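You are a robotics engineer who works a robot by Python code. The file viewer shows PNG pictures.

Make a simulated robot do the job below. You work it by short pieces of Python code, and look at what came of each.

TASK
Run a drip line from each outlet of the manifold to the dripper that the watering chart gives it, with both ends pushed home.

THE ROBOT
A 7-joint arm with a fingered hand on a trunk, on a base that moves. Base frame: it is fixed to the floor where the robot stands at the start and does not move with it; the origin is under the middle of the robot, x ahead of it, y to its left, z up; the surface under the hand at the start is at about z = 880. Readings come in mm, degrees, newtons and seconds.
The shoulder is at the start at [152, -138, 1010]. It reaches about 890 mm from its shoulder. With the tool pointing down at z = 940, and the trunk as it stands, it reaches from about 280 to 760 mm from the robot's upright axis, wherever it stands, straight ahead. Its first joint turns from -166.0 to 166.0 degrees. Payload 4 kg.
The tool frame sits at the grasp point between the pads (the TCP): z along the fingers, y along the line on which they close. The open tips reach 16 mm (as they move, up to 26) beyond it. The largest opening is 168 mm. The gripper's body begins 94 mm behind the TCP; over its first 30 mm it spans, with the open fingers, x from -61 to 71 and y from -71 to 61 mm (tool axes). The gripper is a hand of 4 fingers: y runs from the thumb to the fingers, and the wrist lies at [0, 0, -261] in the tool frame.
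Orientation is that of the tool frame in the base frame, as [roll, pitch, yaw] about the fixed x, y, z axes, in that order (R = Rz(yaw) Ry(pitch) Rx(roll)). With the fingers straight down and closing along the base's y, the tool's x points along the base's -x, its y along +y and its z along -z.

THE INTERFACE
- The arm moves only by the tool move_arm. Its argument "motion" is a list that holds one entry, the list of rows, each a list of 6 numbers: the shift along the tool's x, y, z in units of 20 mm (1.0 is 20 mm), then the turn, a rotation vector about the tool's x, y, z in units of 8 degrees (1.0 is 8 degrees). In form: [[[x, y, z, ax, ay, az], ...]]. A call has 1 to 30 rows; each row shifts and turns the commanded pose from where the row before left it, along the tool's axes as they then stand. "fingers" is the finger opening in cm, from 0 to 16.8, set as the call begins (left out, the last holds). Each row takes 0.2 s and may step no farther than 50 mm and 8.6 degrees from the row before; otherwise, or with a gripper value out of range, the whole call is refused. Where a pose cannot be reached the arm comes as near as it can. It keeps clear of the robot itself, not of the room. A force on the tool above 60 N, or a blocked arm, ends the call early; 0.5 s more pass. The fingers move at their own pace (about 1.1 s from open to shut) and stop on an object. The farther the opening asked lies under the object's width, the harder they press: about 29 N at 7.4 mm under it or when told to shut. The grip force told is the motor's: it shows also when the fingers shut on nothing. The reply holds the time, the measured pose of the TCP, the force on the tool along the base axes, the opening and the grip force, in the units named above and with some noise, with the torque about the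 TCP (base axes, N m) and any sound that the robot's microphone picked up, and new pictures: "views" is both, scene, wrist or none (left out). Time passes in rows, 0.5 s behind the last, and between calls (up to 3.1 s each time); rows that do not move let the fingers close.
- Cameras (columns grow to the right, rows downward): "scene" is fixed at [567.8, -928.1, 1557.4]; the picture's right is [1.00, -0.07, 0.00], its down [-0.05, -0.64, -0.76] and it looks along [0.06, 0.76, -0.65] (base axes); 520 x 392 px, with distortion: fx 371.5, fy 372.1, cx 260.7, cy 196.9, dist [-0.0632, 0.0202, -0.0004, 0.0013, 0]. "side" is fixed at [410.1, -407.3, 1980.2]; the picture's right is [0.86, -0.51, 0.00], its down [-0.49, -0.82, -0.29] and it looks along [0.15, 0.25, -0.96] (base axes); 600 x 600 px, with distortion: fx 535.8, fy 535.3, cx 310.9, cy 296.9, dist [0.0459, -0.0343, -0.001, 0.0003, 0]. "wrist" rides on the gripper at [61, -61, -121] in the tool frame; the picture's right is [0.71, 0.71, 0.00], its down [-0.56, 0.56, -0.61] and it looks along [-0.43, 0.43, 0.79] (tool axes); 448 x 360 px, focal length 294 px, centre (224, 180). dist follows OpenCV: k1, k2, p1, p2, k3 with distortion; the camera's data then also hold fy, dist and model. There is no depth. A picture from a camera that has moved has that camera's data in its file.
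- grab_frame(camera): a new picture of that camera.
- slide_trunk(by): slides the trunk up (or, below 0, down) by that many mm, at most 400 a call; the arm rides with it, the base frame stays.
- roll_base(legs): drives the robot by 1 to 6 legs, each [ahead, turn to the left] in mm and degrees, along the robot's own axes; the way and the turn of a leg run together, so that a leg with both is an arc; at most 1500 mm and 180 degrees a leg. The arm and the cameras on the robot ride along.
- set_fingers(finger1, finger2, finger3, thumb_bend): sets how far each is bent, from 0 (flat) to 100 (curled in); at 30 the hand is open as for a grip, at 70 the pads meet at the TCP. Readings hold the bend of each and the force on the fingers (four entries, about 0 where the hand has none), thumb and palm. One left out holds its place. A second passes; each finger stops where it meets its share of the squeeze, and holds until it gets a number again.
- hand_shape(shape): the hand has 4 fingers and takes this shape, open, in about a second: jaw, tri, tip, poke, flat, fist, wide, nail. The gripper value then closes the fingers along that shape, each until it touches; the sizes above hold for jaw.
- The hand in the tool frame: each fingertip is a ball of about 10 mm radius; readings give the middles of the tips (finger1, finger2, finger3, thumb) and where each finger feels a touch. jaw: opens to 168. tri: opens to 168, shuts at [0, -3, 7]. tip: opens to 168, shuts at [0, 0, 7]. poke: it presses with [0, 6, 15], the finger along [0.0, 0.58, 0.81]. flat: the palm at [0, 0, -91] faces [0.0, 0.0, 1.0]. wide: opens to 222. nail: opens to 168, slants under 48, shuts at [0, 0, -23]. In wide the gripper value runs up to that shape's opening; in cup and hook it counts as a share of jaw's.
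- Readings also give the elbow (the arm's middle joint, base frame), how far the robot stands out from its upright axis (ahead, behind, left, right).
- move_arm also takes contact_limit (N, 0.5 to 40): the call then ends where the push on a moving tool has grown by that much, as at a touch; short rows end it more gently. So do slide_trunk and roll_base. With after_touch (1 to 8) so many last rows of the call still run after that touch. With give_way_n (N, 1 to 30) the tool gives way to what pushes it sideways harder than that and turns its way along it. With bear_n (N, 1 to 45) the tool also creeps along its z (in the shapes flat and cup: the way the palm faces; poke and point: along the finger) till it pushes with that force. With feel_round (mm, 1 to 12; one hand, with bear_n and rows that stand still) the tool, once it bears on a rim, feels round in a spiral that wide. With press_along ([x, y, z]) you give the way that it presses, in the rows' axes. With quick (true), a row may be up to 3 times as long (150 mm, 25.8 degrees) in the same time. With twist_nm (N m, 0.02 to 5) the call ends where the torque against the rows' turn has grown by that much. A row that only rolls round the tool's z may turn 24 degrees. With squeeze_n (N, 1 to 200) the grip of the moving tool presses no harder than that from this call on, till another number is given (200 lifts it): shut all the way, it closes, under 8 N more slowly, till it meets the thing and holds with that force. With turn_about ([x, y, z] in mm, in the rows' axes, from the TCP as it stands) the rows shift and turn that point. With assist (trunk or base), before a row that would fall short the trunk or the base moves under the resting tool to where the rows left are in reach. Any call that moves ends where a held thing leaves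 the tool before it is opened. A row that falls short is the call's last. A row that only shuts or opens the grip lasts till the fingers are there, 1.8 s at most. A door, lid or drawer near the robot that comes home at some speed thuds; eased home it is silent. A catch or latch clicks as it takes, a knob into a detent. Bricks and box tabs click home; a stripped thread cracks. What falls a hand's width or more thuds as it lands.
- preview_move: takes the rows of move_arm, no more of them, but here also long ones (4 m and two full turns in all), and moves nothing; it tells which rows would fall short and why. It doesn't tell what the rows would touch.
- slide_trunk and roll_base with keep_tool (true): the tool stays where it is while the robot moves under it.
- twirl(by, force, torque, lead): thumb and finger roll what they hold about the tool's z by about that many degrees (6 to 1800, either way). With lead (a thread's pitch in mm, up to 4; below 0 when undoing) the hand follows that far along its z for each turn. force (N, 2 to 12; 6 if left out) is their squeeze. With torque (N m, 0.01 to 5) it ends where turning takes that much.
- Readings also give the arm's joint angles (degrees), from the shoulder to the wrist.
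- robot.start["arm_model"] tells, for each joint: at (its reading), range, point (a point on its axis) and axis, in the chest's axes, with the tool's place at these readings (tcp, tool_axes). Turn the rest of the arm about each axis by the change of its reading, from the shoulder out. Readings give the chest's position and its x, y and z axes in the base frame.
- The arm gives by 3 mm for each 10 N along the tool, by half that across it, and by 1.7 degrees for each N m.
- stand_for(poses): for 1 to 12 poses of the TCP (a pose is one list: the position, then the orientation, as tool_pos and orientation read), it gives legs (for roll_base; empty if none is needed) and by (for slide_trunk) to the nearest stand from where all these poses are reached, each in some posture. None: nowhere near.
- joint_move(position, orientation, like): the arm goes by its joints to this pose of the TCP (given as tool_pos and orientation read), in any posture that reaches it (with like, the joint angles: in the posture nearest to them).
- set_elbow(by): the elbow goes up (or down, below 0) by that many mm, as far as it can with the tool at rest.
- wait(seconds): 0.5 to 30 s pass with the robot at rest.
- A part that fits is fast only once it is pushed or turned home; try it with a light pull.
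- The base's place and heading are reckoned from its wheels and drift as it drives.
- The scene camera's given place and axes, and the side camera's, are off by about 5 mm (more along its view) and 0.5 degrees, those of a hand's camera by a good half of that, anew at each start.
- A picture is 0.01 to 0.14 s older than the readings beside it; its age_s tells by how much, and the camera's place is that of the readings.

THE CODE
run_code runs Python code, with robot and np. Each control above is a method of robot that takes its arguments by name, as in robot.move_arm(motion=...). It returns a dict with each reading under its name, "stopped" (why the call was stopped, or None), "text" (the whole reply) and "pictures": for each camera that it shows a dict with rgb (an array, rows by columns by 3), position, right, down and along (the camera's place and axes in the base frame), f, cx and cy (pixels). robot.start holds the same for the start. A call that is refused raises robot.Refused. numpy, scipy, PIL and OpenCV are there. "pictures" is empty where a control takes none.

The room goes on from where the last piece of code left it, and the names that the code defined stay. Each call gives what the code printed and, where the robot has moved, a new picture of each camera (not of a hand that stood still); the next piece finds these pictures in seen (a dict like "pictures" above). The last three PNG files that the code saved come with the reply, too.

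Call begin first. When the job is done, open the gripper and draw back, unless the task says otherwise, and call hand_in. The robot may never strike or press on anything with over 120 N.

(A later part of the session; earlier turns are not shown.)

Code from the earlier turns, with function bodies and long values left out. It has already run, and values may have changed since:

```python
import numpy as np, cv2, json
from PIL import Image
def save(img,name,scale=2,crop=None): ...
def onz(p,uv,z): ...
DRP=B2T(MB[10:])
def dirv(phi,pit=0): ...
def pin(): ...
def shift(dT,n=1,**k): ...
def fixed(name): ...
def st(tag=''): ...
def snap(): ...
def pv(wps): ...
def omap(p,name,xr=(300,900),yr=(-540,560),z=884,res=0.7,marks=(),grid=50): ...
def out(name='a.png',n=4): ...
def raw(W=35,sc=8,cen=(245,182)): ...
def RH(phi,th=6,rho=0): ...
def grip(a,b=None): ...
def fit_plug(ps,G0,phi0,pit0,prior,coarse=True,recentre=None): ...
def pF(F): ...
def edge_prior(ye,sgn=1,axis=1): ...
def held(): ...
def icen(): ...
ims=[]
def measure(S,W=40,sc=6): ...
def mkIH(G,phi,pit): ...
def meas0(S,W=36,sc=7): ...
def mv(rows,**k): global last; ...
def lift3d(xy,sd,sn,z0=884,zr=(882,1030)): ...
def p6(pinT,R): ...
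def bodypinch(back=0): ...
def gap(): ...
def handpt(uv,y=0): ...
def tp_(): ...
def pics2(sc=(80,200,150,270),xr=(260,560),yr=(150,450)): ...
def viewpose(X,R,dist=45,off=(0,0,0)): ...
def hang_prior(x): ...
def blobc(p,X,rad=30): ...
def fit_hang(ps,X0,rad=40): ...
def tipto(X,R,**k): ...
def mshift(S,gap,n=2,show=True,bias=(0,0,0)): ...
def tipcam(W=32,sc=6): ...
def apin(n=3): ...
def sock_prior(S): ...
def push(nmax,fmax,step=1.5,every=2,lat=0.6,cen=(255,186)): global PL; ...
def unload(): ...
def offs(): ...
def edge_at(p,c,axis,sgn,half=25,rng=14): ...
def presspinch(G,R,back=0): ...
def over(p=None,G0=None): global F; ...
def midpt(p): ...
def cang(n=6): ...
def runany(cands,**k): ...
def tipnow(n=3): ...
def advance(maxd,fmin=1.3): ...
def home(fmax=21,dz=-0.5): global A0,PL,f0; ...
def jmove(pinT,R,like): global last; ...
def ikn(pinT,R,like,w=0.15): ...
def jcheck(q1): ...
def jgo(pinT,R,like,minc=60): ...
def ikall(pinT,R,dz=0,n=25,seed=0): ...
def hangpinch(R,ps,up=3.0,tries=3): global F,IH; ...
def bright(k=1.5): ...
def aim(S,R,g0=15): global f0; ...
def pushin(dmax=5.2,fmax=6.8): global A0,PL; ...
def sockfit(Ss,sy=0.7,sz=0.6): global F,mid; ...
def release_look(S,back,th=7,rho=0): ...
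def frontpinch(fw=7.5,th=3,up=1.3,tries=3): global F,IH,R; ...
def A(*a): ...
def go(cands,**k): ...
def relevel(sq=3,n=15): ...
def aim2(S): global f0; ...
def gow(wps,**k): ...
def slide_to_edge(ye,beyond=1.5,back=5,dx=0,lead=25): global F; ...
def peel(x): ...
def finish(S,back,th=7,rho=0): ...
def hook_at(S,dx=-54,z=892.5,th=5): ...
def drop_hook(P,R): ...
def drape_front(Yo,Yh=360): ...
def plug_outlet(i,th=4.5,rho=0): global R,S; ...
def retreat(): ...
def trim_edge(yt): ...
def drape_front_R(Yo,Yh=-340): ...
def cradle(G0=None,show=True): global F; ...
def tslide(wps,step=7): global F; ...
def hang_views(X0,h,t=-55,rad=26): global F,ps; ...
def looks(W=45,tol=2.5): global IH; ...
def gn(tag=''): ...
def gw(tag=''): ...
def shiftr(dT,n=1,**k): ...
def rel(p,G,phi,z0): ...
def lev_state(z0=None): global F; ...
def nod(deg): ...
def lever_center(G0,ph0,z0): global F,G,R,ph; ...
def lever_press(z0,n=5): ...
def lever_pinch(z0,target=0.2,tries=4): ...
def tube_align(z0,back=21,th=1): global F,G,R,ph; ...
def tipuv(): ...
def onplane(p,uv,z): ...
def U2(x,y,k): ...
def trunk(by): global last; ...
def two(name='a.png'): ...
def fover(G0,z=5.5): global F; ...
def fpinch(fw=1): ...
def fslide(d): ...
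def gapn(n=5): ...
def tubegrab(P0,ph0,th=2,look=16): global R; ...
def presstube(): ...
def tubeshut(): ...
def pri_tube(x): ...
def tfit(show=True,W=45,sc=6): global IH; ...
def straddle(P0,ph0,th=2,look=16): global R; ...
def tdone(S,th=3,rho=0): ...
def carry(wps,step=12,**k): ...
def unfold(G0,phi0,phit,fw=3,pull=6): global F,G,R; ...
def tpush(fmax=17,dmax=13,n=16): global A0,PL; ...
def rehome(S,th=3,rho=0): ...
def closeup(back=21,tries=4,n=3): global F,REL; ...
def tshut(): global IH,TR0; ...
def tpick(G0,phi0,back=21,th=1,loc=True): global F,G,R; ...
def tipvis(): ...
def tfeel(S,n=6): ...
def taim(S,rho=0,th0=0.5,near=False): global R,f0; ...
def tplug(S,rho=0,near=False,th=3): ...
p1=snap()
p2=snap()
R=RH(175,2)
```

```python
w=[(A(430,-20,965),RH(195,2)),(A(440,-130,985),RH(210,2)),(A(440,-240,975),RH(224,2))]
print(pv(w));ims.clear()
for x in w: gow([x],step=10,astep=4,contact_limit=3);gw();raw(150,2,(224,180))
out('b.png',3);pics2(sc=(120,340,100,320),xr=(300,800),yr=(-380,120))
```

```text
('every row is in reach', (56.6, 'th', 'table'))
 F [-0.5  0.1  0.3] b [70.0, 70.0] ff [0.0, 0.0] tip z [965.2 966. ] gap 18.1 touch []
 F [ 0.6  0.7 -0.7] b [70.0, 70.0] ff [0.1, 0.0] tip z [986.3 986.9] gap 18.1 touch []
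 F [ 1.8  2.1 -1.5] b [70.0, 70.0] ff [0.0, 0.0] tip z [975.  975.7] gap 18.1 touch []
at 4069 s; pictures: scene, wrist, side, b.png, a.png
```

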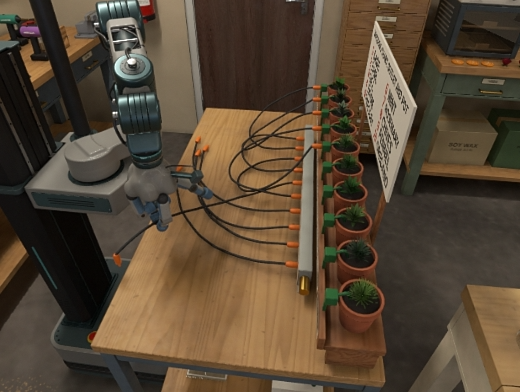

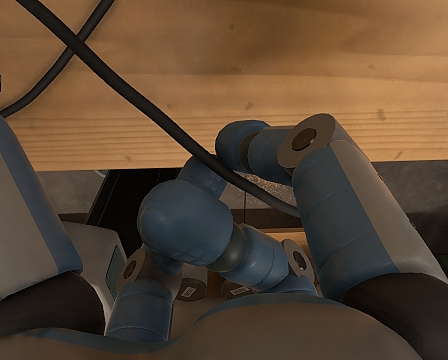

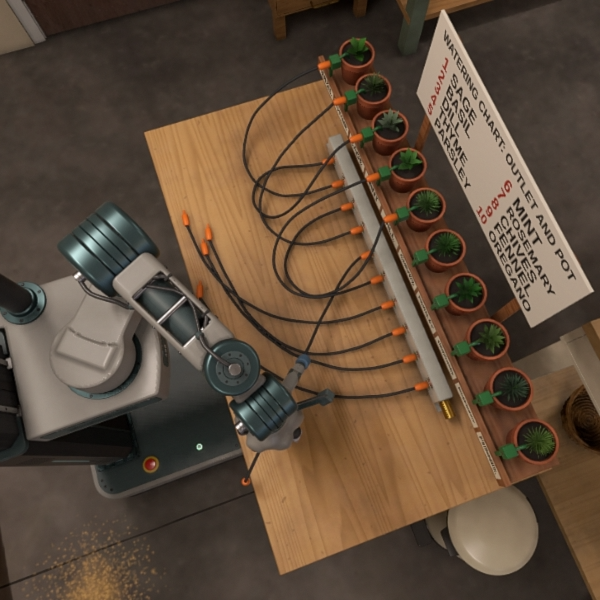

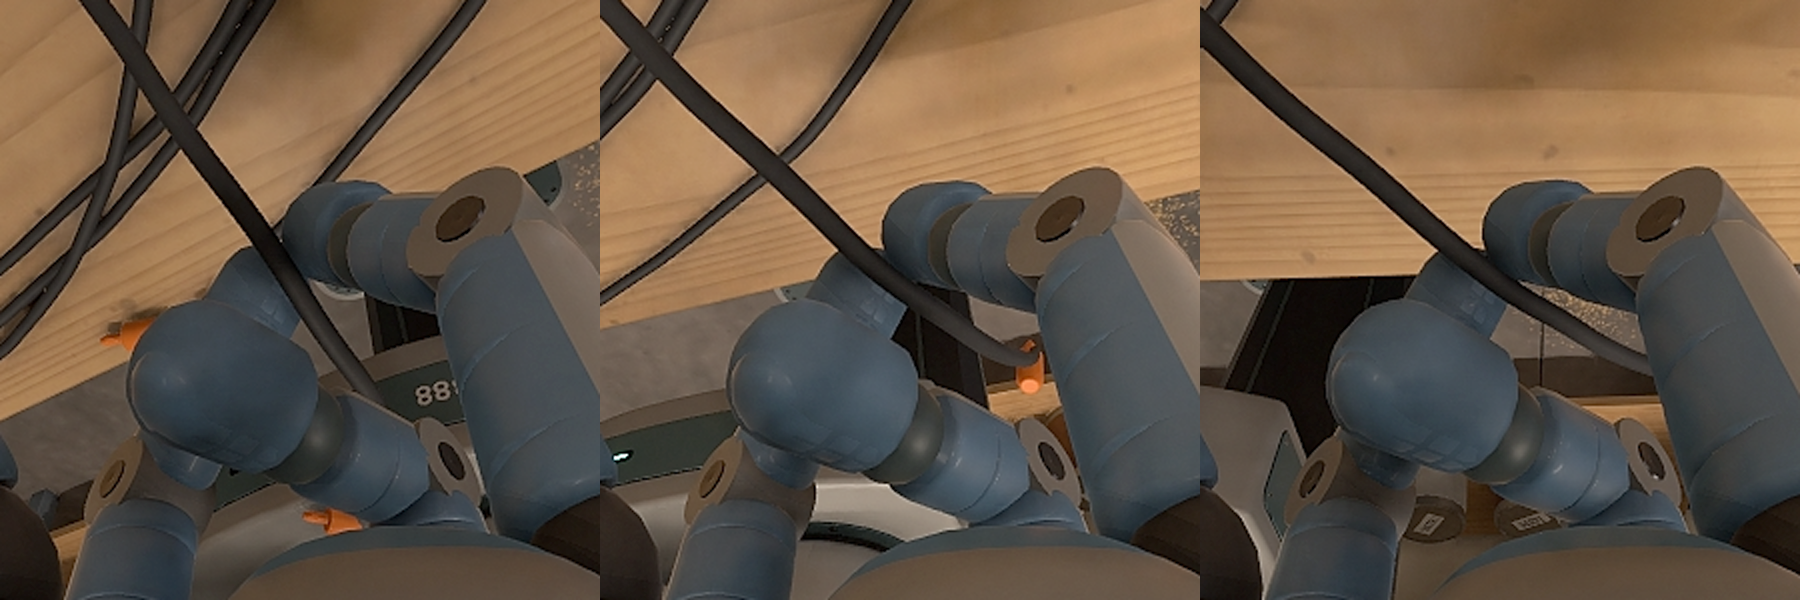

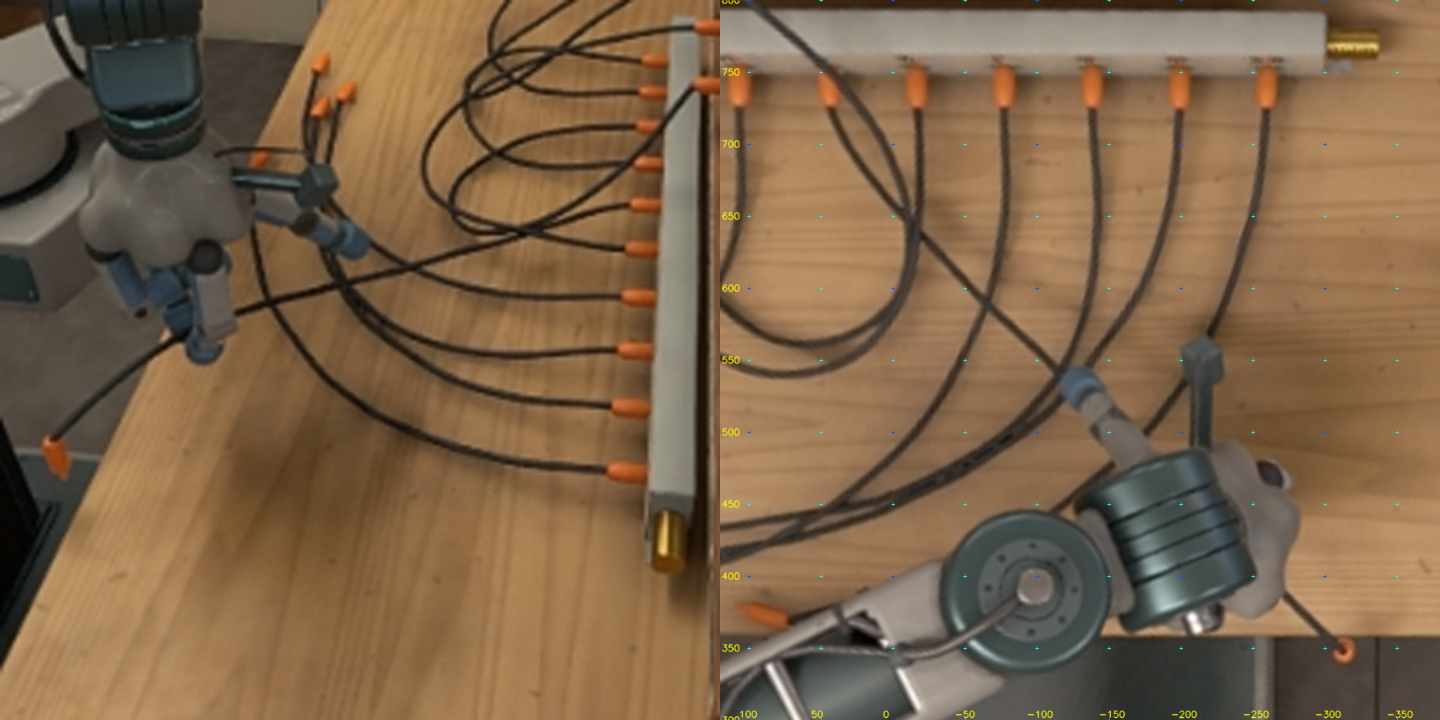

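```python
ims.clear()
w=[(A(470,-255,965),RH(238,2)),(A(520,-300,945),RH(256,2)),(A(530,-285,915),RH(258,2)),(A(538,-262,896),RH(256,2))]
for x in w: gow([x],step=8,astep=4,contact_limit=3,minc=-10);gw()
raw(150,2,(224,180));grip(68);grip(65);raw(150,2,(224,180));grip(60);go([(A(538,-262,980),RH(256,2))],step=10,contact_limit=3,minc=-10);raw(150,2,(224,180))
out('b.png',3);go([(A(600,-400,1060),RH(280,2))],step=20);pics2(sc=(150,370,100,320),xr=(300,800),yr=(-500,0))
```

```text
F [-0.1  0.2 -0.6] b [70.0, 70.0] ff [0.0, 0.1] tip z [966.7 967.4] gap 18.1 touch []
 F [ 0.3  1.3 -1.2] b [70.0, 70.0] ff [0.1, 0.0] tip z [944.9 945.5] gap 18.1 touch []
 F [ 0.3 -0.5 -0.2] b [70.0, 70.0] ff [0.0, 0.0] tip z [914.4 915.2] gap 18.1 touch []
 F [-0.2 -0.5  0.2] b [70.0, 70.0] ff [0.0, 0.0] tip z [897.1 897.7] gap 18.1 touch []
at 4089 s; pictures: scene, wrist, side, b.png, a.png
```

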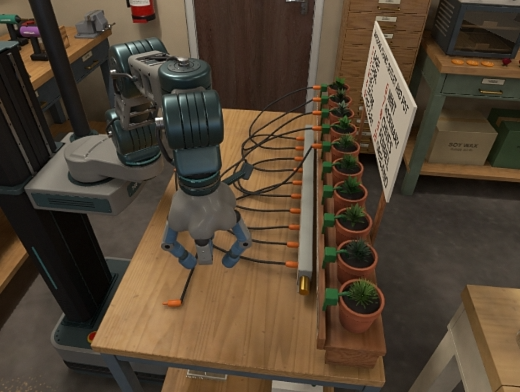

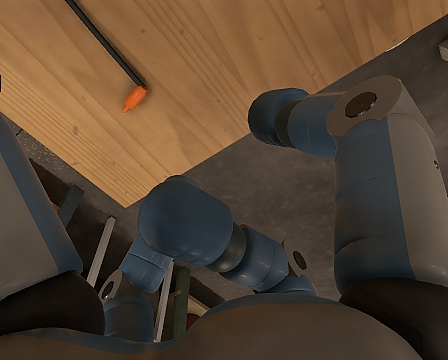

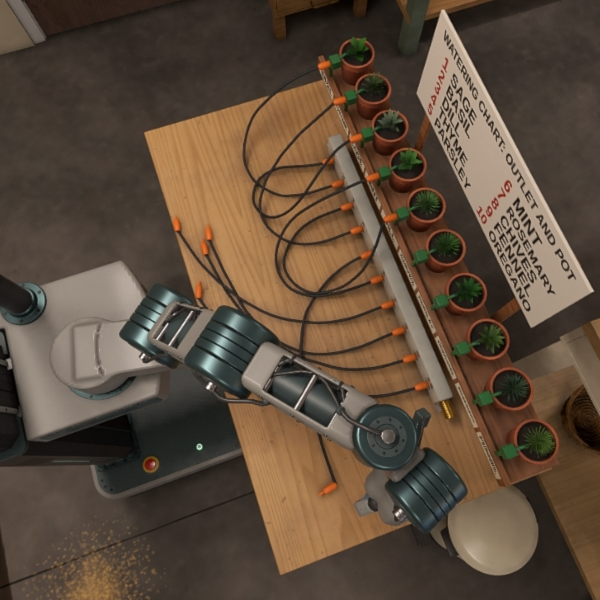

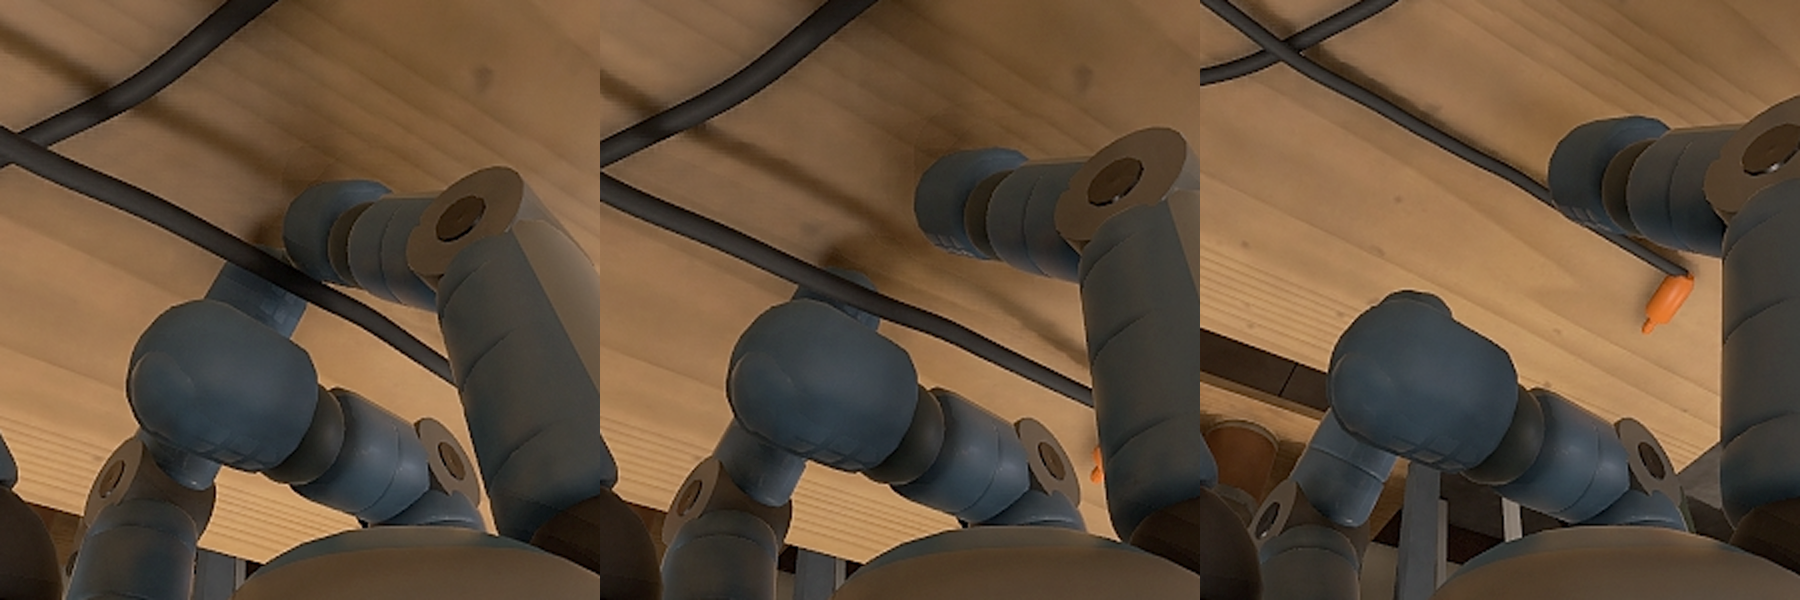

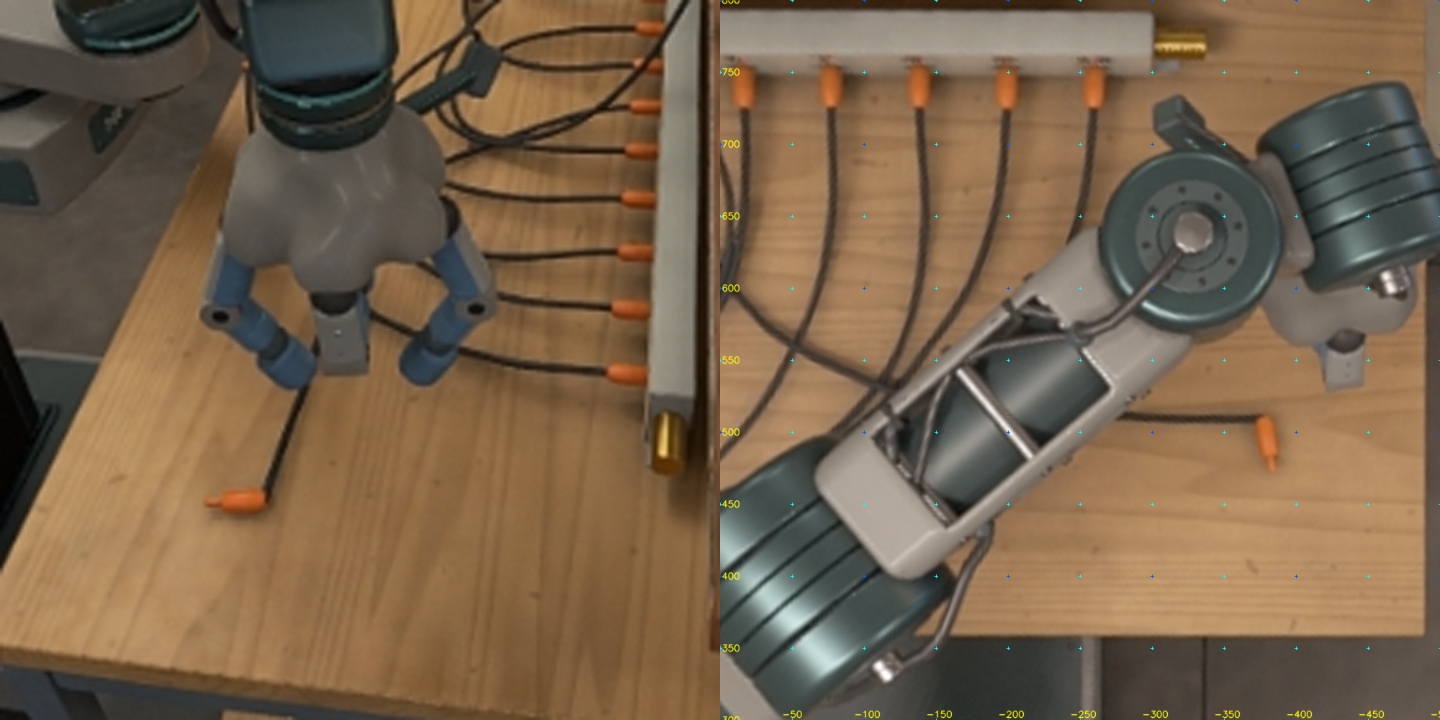

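```python
go([(A(520,-385,990),RH(200,2))],step=20,astep=6);ims.clear()
try: unfold((498,-382),192,272,pull=0);tpick(None,None,loc=False)
finally: out(n=3)
```

```text
G [ 503.  -379.4  884.4] phi 190.2 pit -0.4 rms 0.22 n 125
G [ 503.  -381.7  886.2] phi 190.6 pit -0.4 rms 0.22 n 113
held pin [ 501.3 -381.8  891.1] F [0.2 0.4 2.6] b [68.0, 67.0] ff [4.2, 4.8] tips [12.9 -6.5] [-14.2  -7.8] gap 27.1 touch [[0.5, 6.3, -11.3], [0.3, -7.2, -12.2]] 
STOPPED: stopped in row 6: the held thing left the tool; the commanded pose is now the measured one
G [ 519.2 -391.9  886.9] phi 265.6 pit 0.5 rms 0.25 n 85
G [ 517.7 -390.8  886.4] phi 270.3 pit -1.8 rms 0.26 n 137
G [ 518.3 -391.7  886.7] phi 270.8 pit -0.3 rms 0.26 n 125
G [ 517.4 -390.6  886.6] phi 270.8 pit -0.4 rms 0.27 n 125
[[ -20.6   21.5   21. ]
 [ -44.5   -0.5   82.1]
 [ -20.8  -22.4   22.1]
 [-146.6   -1.1   41.8]]
down F [-0.6  0.4  0.7] b [67.0, 67.0] ff [0.2, 0.1] tip z [891.1 890.6] gap 32.4 touch []
   rel [-20.5   0.9  10.9] sd [0. 0. 0.] phi 270.9 rms 0.27 G in hand [ 20.1  -0.8 -10.9]
   rear in hand [  6.1  -0.8 -10.6]
shut F [ 0.1  0.2 -0.3] b [70.0, 70.0] ff [0.3, 0.0] tip z [892.3 891.6] gap 19.6 touch [[5.3, 5.1, -8.8]]
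    hand: tip [ 47.4   2.9 -12.9] yaw 4.0 pit -3.3 rms 0.23 n 80 gap 19.6
up F [0.3 0.  0. ] b [70.0, 70.0] ff [0.5, 0.0] tip z [911.4 910.7] gap 19.6 touch [[6.5, 4.8, -8.9]]
at 4130 s; pictures: scene, wrist, side, a.png
```

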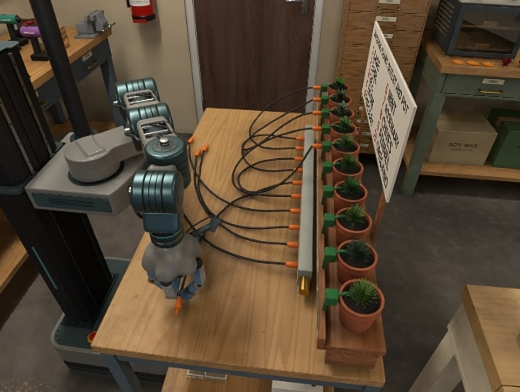

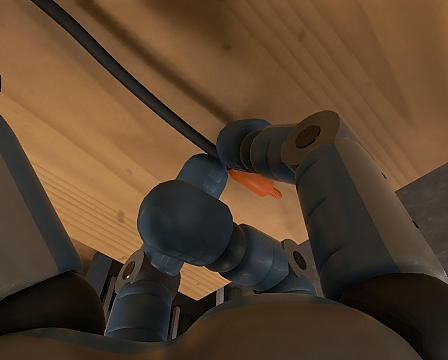

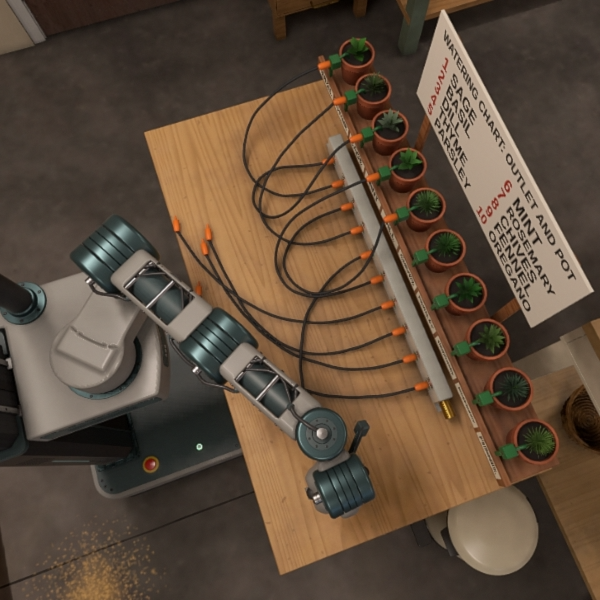

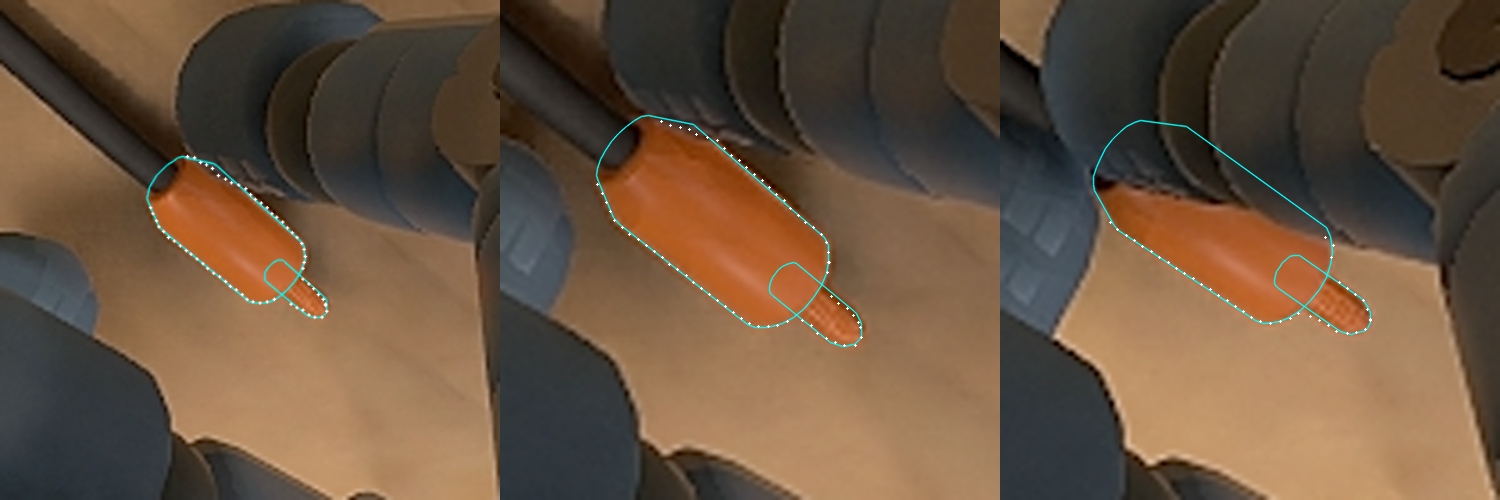

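```python
w=[(A(560,-350,965),RH(-68,6)),(A(640,-260,1025),RH(-35,6)),(A(695,-160,1040),RH(-8,3))]
print(pv(w));carry(w);p,_=tfit(show=False);save(p['rgb'],'b.png',2);ims.clear();S=DRP[6]+[3,-0.5,-1.7];tplug(S)
```

```text
('every row is in reach', (45.3, 'f3', 'table'))
   [ 560. -350.  966.] F [ 0.7  1.  -0.6] b 70.0 70.0 19.6 [-50, 105, 61, 28, 19, 86, -6]
   [ 641. -261. 1026.] F [ 0.5 -0.4 -0.5] b 70.0 70.0 19.6 [-53, 98, 59, 19, 10, 96, -20]
   [ 692. -161. 1039.] F [-0.2 -0.1 -0.4] b 70.0 70.0 19.6 [-54, 88, 57, 21, 6, 100, -32]
    hand: tip [ 47.5   2.9 -11.8] yaw 4.0 pit -1.9 rms 0.29 n 79 gap 19.6
    hand: tip [ 47.4   3.2 -11.5] yaw 4.3 pit -1.4 rms 0.26 n 81 gap 19.6
   tip-socket [-4.7 -0.3  0. ] yaw 0.0 pit 1.2 S-model [ 0.  -1.4  1.5] score 29
   tip-socket [-4.8  0.5  0.8] yaw 0.0 pit 1.1 S-model [ 0.  -0.3  0.6] score 32
   tip-socket [-4.   0.7  1.4] yaw -0.1 pit 1.1 S-model [ 0.  -1.2 -0.4] score 28
   0 tip-S [-0.7 -1.  -1.9] F [-0.8 -0.3  0.2] [0.6, 0.0] 19.6
   1 tip-S [ 0.7 -0.7  0.1] F [-0.5 -0.3  0.5] [0.5, 0.0] 19.6
   2 tip-S [ 1.  -1.3 -0.1] F [-0.3  0.   0.4] [0.4, 0.0] 19.6
   3 tip-S [ 4.2 -1.4 -1.6] F [-2.  -0.3  0.3] [0.3, 0.0] 19.6
   tip g/r [0.1 0.3 0.4] [19. 34. 45.]
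   test push [-4.5 -0.6  0.4] [0.5 0.4 3.1]
  in [ 1.3  0.4 -1.4] F [-3.5 -0.3  0.3] 19.1 [0.2, 0.1]
  in [ 3.5  0.7 -0.6] F [-6.1 -0.4  0.2] 19.1 [0.5, 0.4]
  in [ 3.   1.9 -1.7] F [-8.  -0.2  0.4] 19.1 [0.9, 0.7]
  in [ 5.   0.2 -1.1] F [-8.7 -0.5  0.6] 19.1 [1.3, 0.9]
  in [5.5 0.6 1.1] F [-10.1   0.1   0.6] 17.9 [1.5, 1.5]
   >> heard: snap
  in [ 9.2 -0.9  0.2] F [-8.3 -0.3  0.3] 18.9 [1.7, 1.2]
SNAPPED
STOPPED: stopped in row 2: the held thing left the tool; the commanded pose is now the measured one
G [ 784.3 -134.8 1019.4] phi -0.0 pit -0.1 rms 0.16 n 96
G-mid [ 26.5   0.9 -11.7]
G-S [-16.4  -0.6   0.3]
at 4173 s; pictures: scene, wrist, side, b.png, a.png
```

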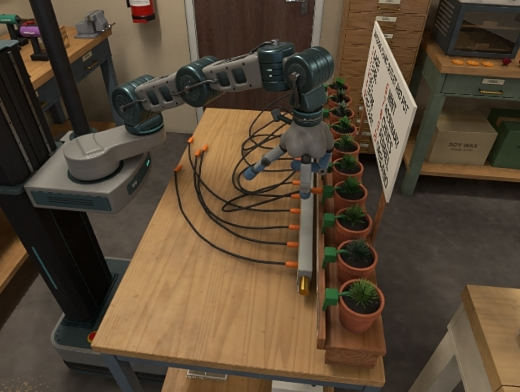

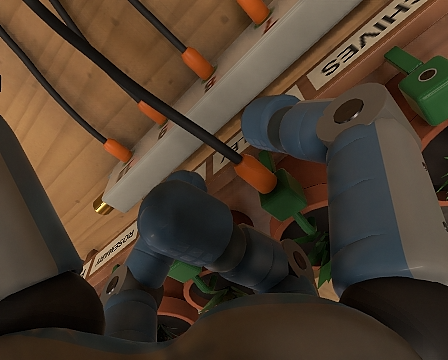

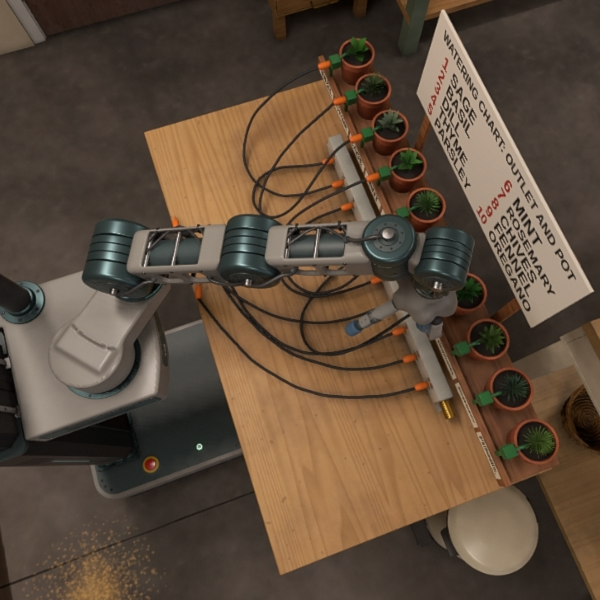

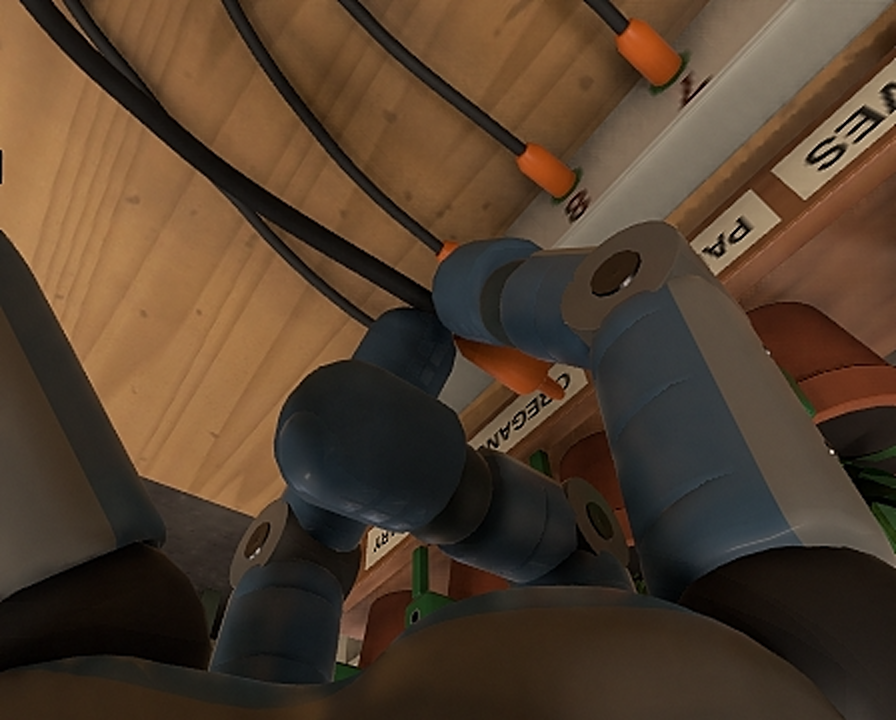

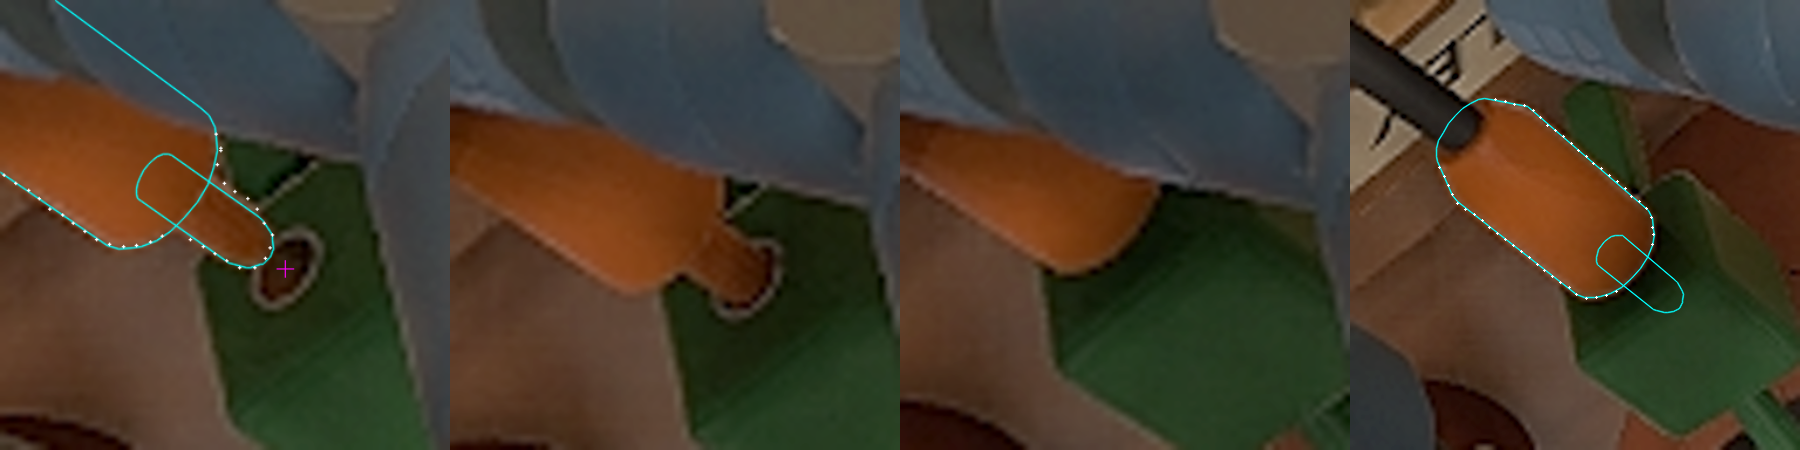

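```python
shift([-20,0,40],n=5,contact_limit=3);go([(A(640,-250,1090),RH(-10,5)),(A(540,-420,1090),RH(-40,3))],step=25);st()
sd=fixed('side');omap(sd,'a.png',xr=(300,800),yr=(-350,400),res=0.6)
w=[(A(560,-200,1090),RH(0,3)),(A(500,100,1060),RH(60,2)),(A(420,220,980),RH(95,2)),(A(375,235,891),RH(100,1))];print(pv(w))
```

```text
pin [ 538.9 -420.4 1089.3] F [ 0.4 -0.1  0.1] bend [62.0, 100.0, 62.0, 0.0] ff [0.1, 0.0, 0.0, 0.0, 0.0, 0.0] j [-11, 75, 48, 27, 5, 102, -30] chest 1100.9  
("would fall short: row 9, 10, 11, 12, 13 (row 9: the arm would meet the robot's body; short by 16.0 mm and 3.0 degrees; another posture of the arm reaches the last pose; with assist the robot looks for", (20.5, 'f1', 'table'))
at 4178 s; pictures: scene, wrist, side, a.png
```

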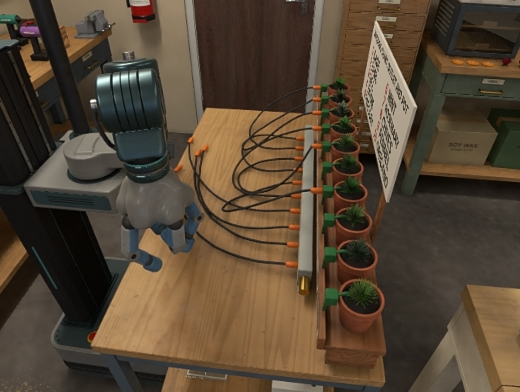

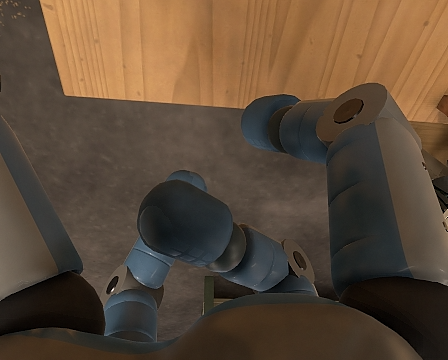

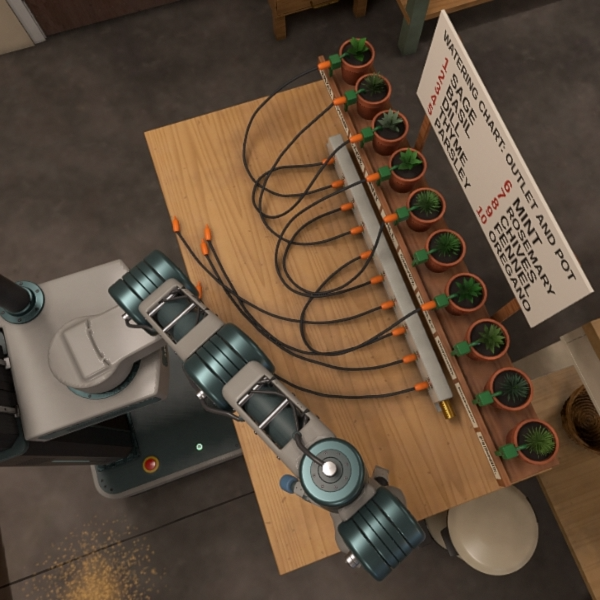

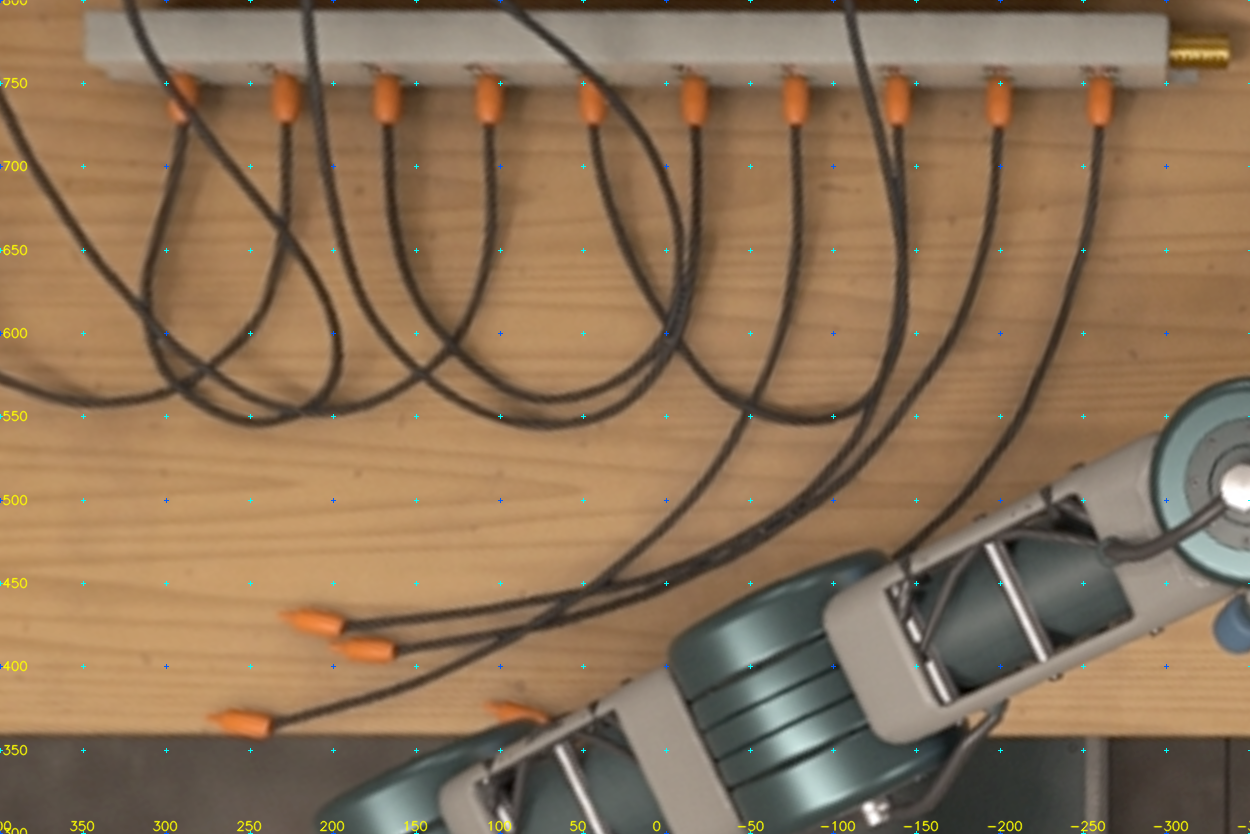

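```python
q1,e=ikn(A(500,-100,1080),RH(50,2),[60,-85,0,115,0,70,-20]);print(q1.round(),e,jcheck(q1))
jgo(A(500,-100,1080),RH(50,2),[60,-85,0,115,0,70,-20],minc=80);st()
for h in (70,85,100):
    print(h,pv([(A(420,60,990),RH(h,1)),(A(378,80,940),RH(h,1)),(A(372,65,891),RH(h,1))]))
print(pv([(A(420,200,990),RH(90,1)),(A(368,250,940),RH(90,1)),(A(366,230,891),RH(90,1))]))
```

```text
[ 71. -79.  -9. 110.  -6.  78. -35.] 0.1292321106772418 ((135.9, 'f3', 'drp9'), array([ 500., -419., 1087.]), array([ 674., -100., 1122.]))
 pin [ 501.1 -100.  1080.1] F [-0.3  0.1 -0.2] bend [62.0, 100.0, 62.0, 0.0] ff [0.1, 0.0, 0.0, 0.0, 0.0, 0.0] j [68, -76, -11, 112, -7, 78, -35] chest 1101.2  
70 ('every row is in reach', (20.5, 'f3', 'table'))
85 ('every row is in reach', (20.5, 'f3', 'table'))
100 ('every row is in reach', (20.5, 'f3', 'table'))
('every row is in reach', (20.5, 'f3', 'table'))
at 4183 s; pictures: scene, wrist, side
```

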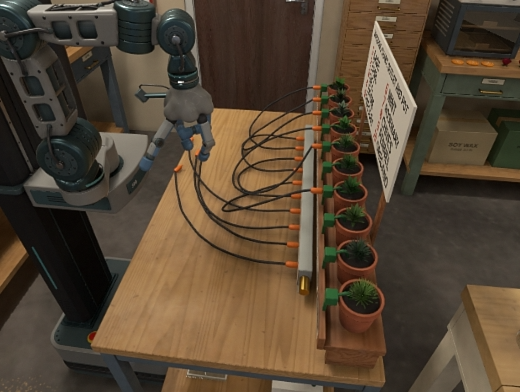

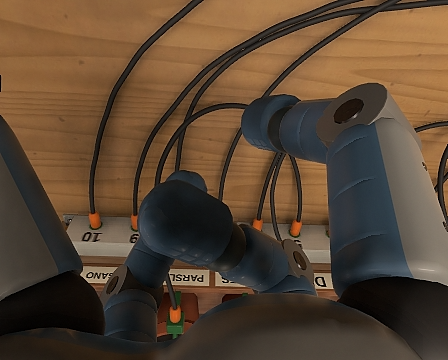

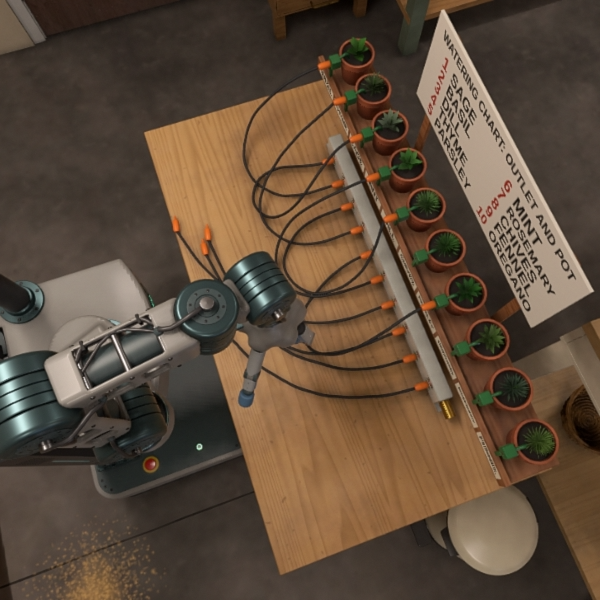

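```python
trunk(-25);go([(A(420,60,990),RH(70,1))],step=20);ims.clear()
try: tpick((375,85),70)
finally: out(n=3);st()
```

```text
trunk pin [ 500.1  -99.7 1055.8] F [-0.8 -0.7  0. ] bend [62.0, 100.0, 62.0, 0.0] ff [0.1, 0.1, 0.0, 0.0, 0.1, 0.0] j [72, -80, -9, 110, -7, 77, -34] chest 1076.2  
G [376.7  83.2 884.7] phi 70.9 pit -0.5 rms 0.22 n 122
G [376.4  82.  885.9] phi 71.3 pit -0.8 rms 0.19 n 104
G [377.6  82.9 885.8] phi 71.1 pit -0.3 rms 0.19 n 110
G [378.   82.  886.4] phi 71.2 pit 0.1 rms 0.17 n 100
[[ -19.3   22.2   25.3]
 [ -43.5   -0.3   85.6]
 [ -19.   -22.3   25.4]
 [-145.5   -0.9   45.3]]
down F [ 0.7 -0.8  0.6] b [67.0, 67.0] ff [0.1, 0.4] tip z [890.3 890.2] gap 31.7 touch [[-6.2, -16.2, -17.8]]
   rel [-18.6  -3.2  10.2] sd [0. 0. 0.] phi 70.9 rms 0.19 G in hand [ 18.8   3.1 -11.3]
   rel [-18.   -4.2  11. ] sd [0. 0. 0.] phi 63.5 rms 0.18 G in hand [ 18.4   1.7 -12.2]
   rel [-15.2  -5.1   9.3] sd [0. 0. 0.] phi 56.7 rms 0.24 G in hand [ 16.    1.1 -10.4]
 pin [355.9  59.7 891.3] F [-0.2  0.1  0.4] bend [67.0, 100.0, 67.0, 0.0] ff [0.1, 0.0, 0.3, 0.0, 0.0, 0.0] j [60, -122, -7, 143, 0, 43, -9] chest 1075.1  
Traceback (most recent call last):
  File "code356", line 2, in <module>
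    try: tpick((375,85),70)
         ~~~~~^^^^^^^^^^^^^
  File "code335", line 30, in tpick
    closeup(back);tshut();shiftr([0,0,20],n=6);robot.wait(seconds=0.5);p,Fh=tfit(sc=5,W=50);gw('up')
    ~~~~~~~^^^^^^
  File "code335", line 7, in closeup
    p=snap();F=fit_plug(p,F['G'],F['phi'],0,table_prior(sz=1.2,sp=1.5),recentre=False,coarse=(j==0));r=rel(p,F['G'],F['phi'],ZT);ms.append((r[0]+r[2])/2)
                                                                                                             ~^^^^^
TypeError: 'NoneType' object is not subscriptable
at 4203 s; pictures: scene, wrist, side, a.png
```

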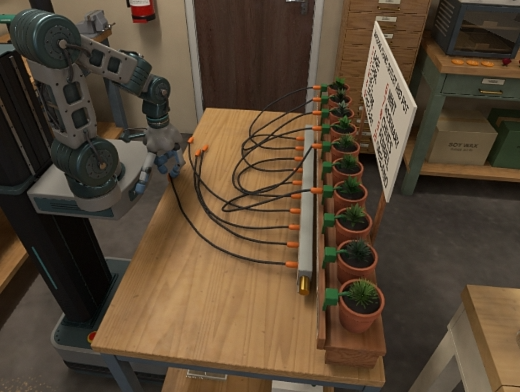

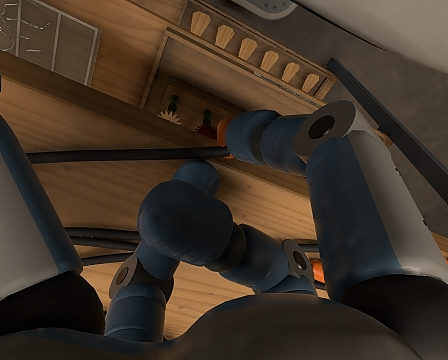

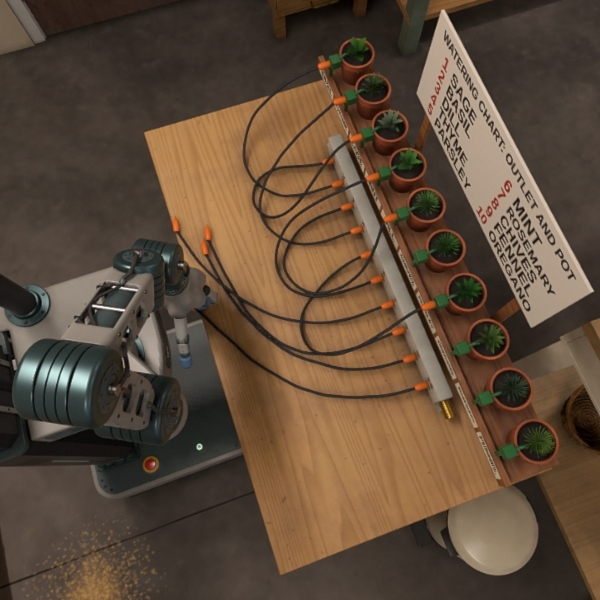

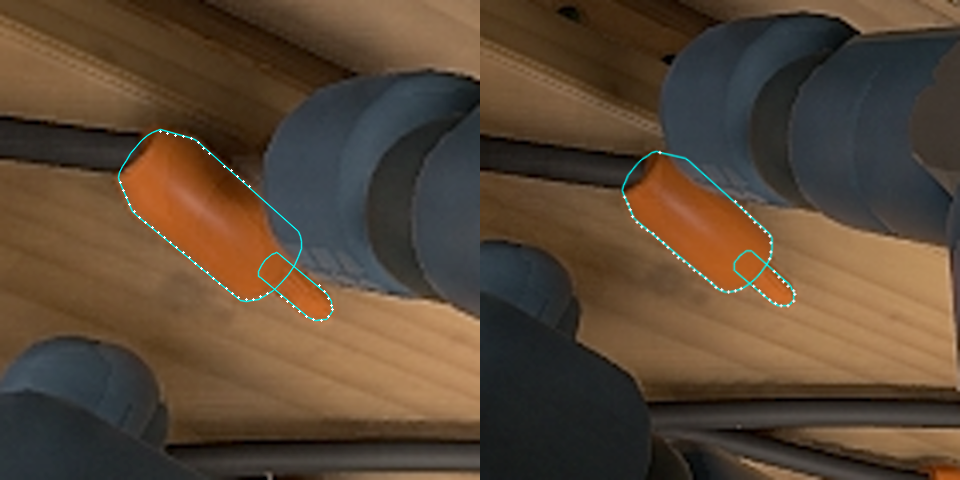

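```python
ims.clear();p=snap();print(onz(p,(226,152),883),onz(p,(150,154),882.5),onz(p,(60,157),882.5))
a=onz(p,(226,152),883);b=onz(p,(100,156),882.5);ph=np.degrees(np.arctan2(*(a-b)[[1,0]]));P_=a-dirv(ph)*32;print(ph,P_)
z=pin()[2];gow([(A(a[0]+4,a[1]-10,z+0.5),RH(88,1)),(A(P_[0],P_[1],z+0.3),RH(105,1))],step=4,astep=4,minc=-20,contact_limit=3);grip(69);gw();raw(110,2,(235,165))
for i in range(3): shiftr([14,1,0],n=5,contact_limit=3);gw();raw(110,2,(235,165))
out();st()
```

```text
[355.3  61.9 883. ] [375.   25.5 882.5] [398.6 -18.  882.5]
118.64210323522249 [370.6  33.9 883. ]
 F [ 0.  -0.   0.2] b [69.0, 69.0] ff [0.0, 0.0] tip z [891.9 893.7] gap 25.0 touch []
 F [-0.2 -0.2  0.3] b [69.0, 69.0] ff [0.0, 0.0] tip z [891.7 893.5] gap 25.0 touch []
 F [-1.8  1.1  1.9] b [69.0, 69.0] ff [0.0, 0.1] tip z [890.6 892.4] gap 25.0 touch []
 F [-0.5 -0.1  0.9] b [69.0, 69.0] ff [0.0, 0.0] tip z [891.5 893.3] gap 25.0 touch []
 pin [413.5  36.3 892. ] F [-0.5 -0.2  0.7] bend [69.0, 100.0, 69.0, 0.0] ff [0.1, 0.0, 0.1, 0.0, 0.1, 0.0] j [65, -110, -1, 136, -2, 44, -59] chest 1075.9
at 4215 s; pictures: scene, wrist, side, a.png
```

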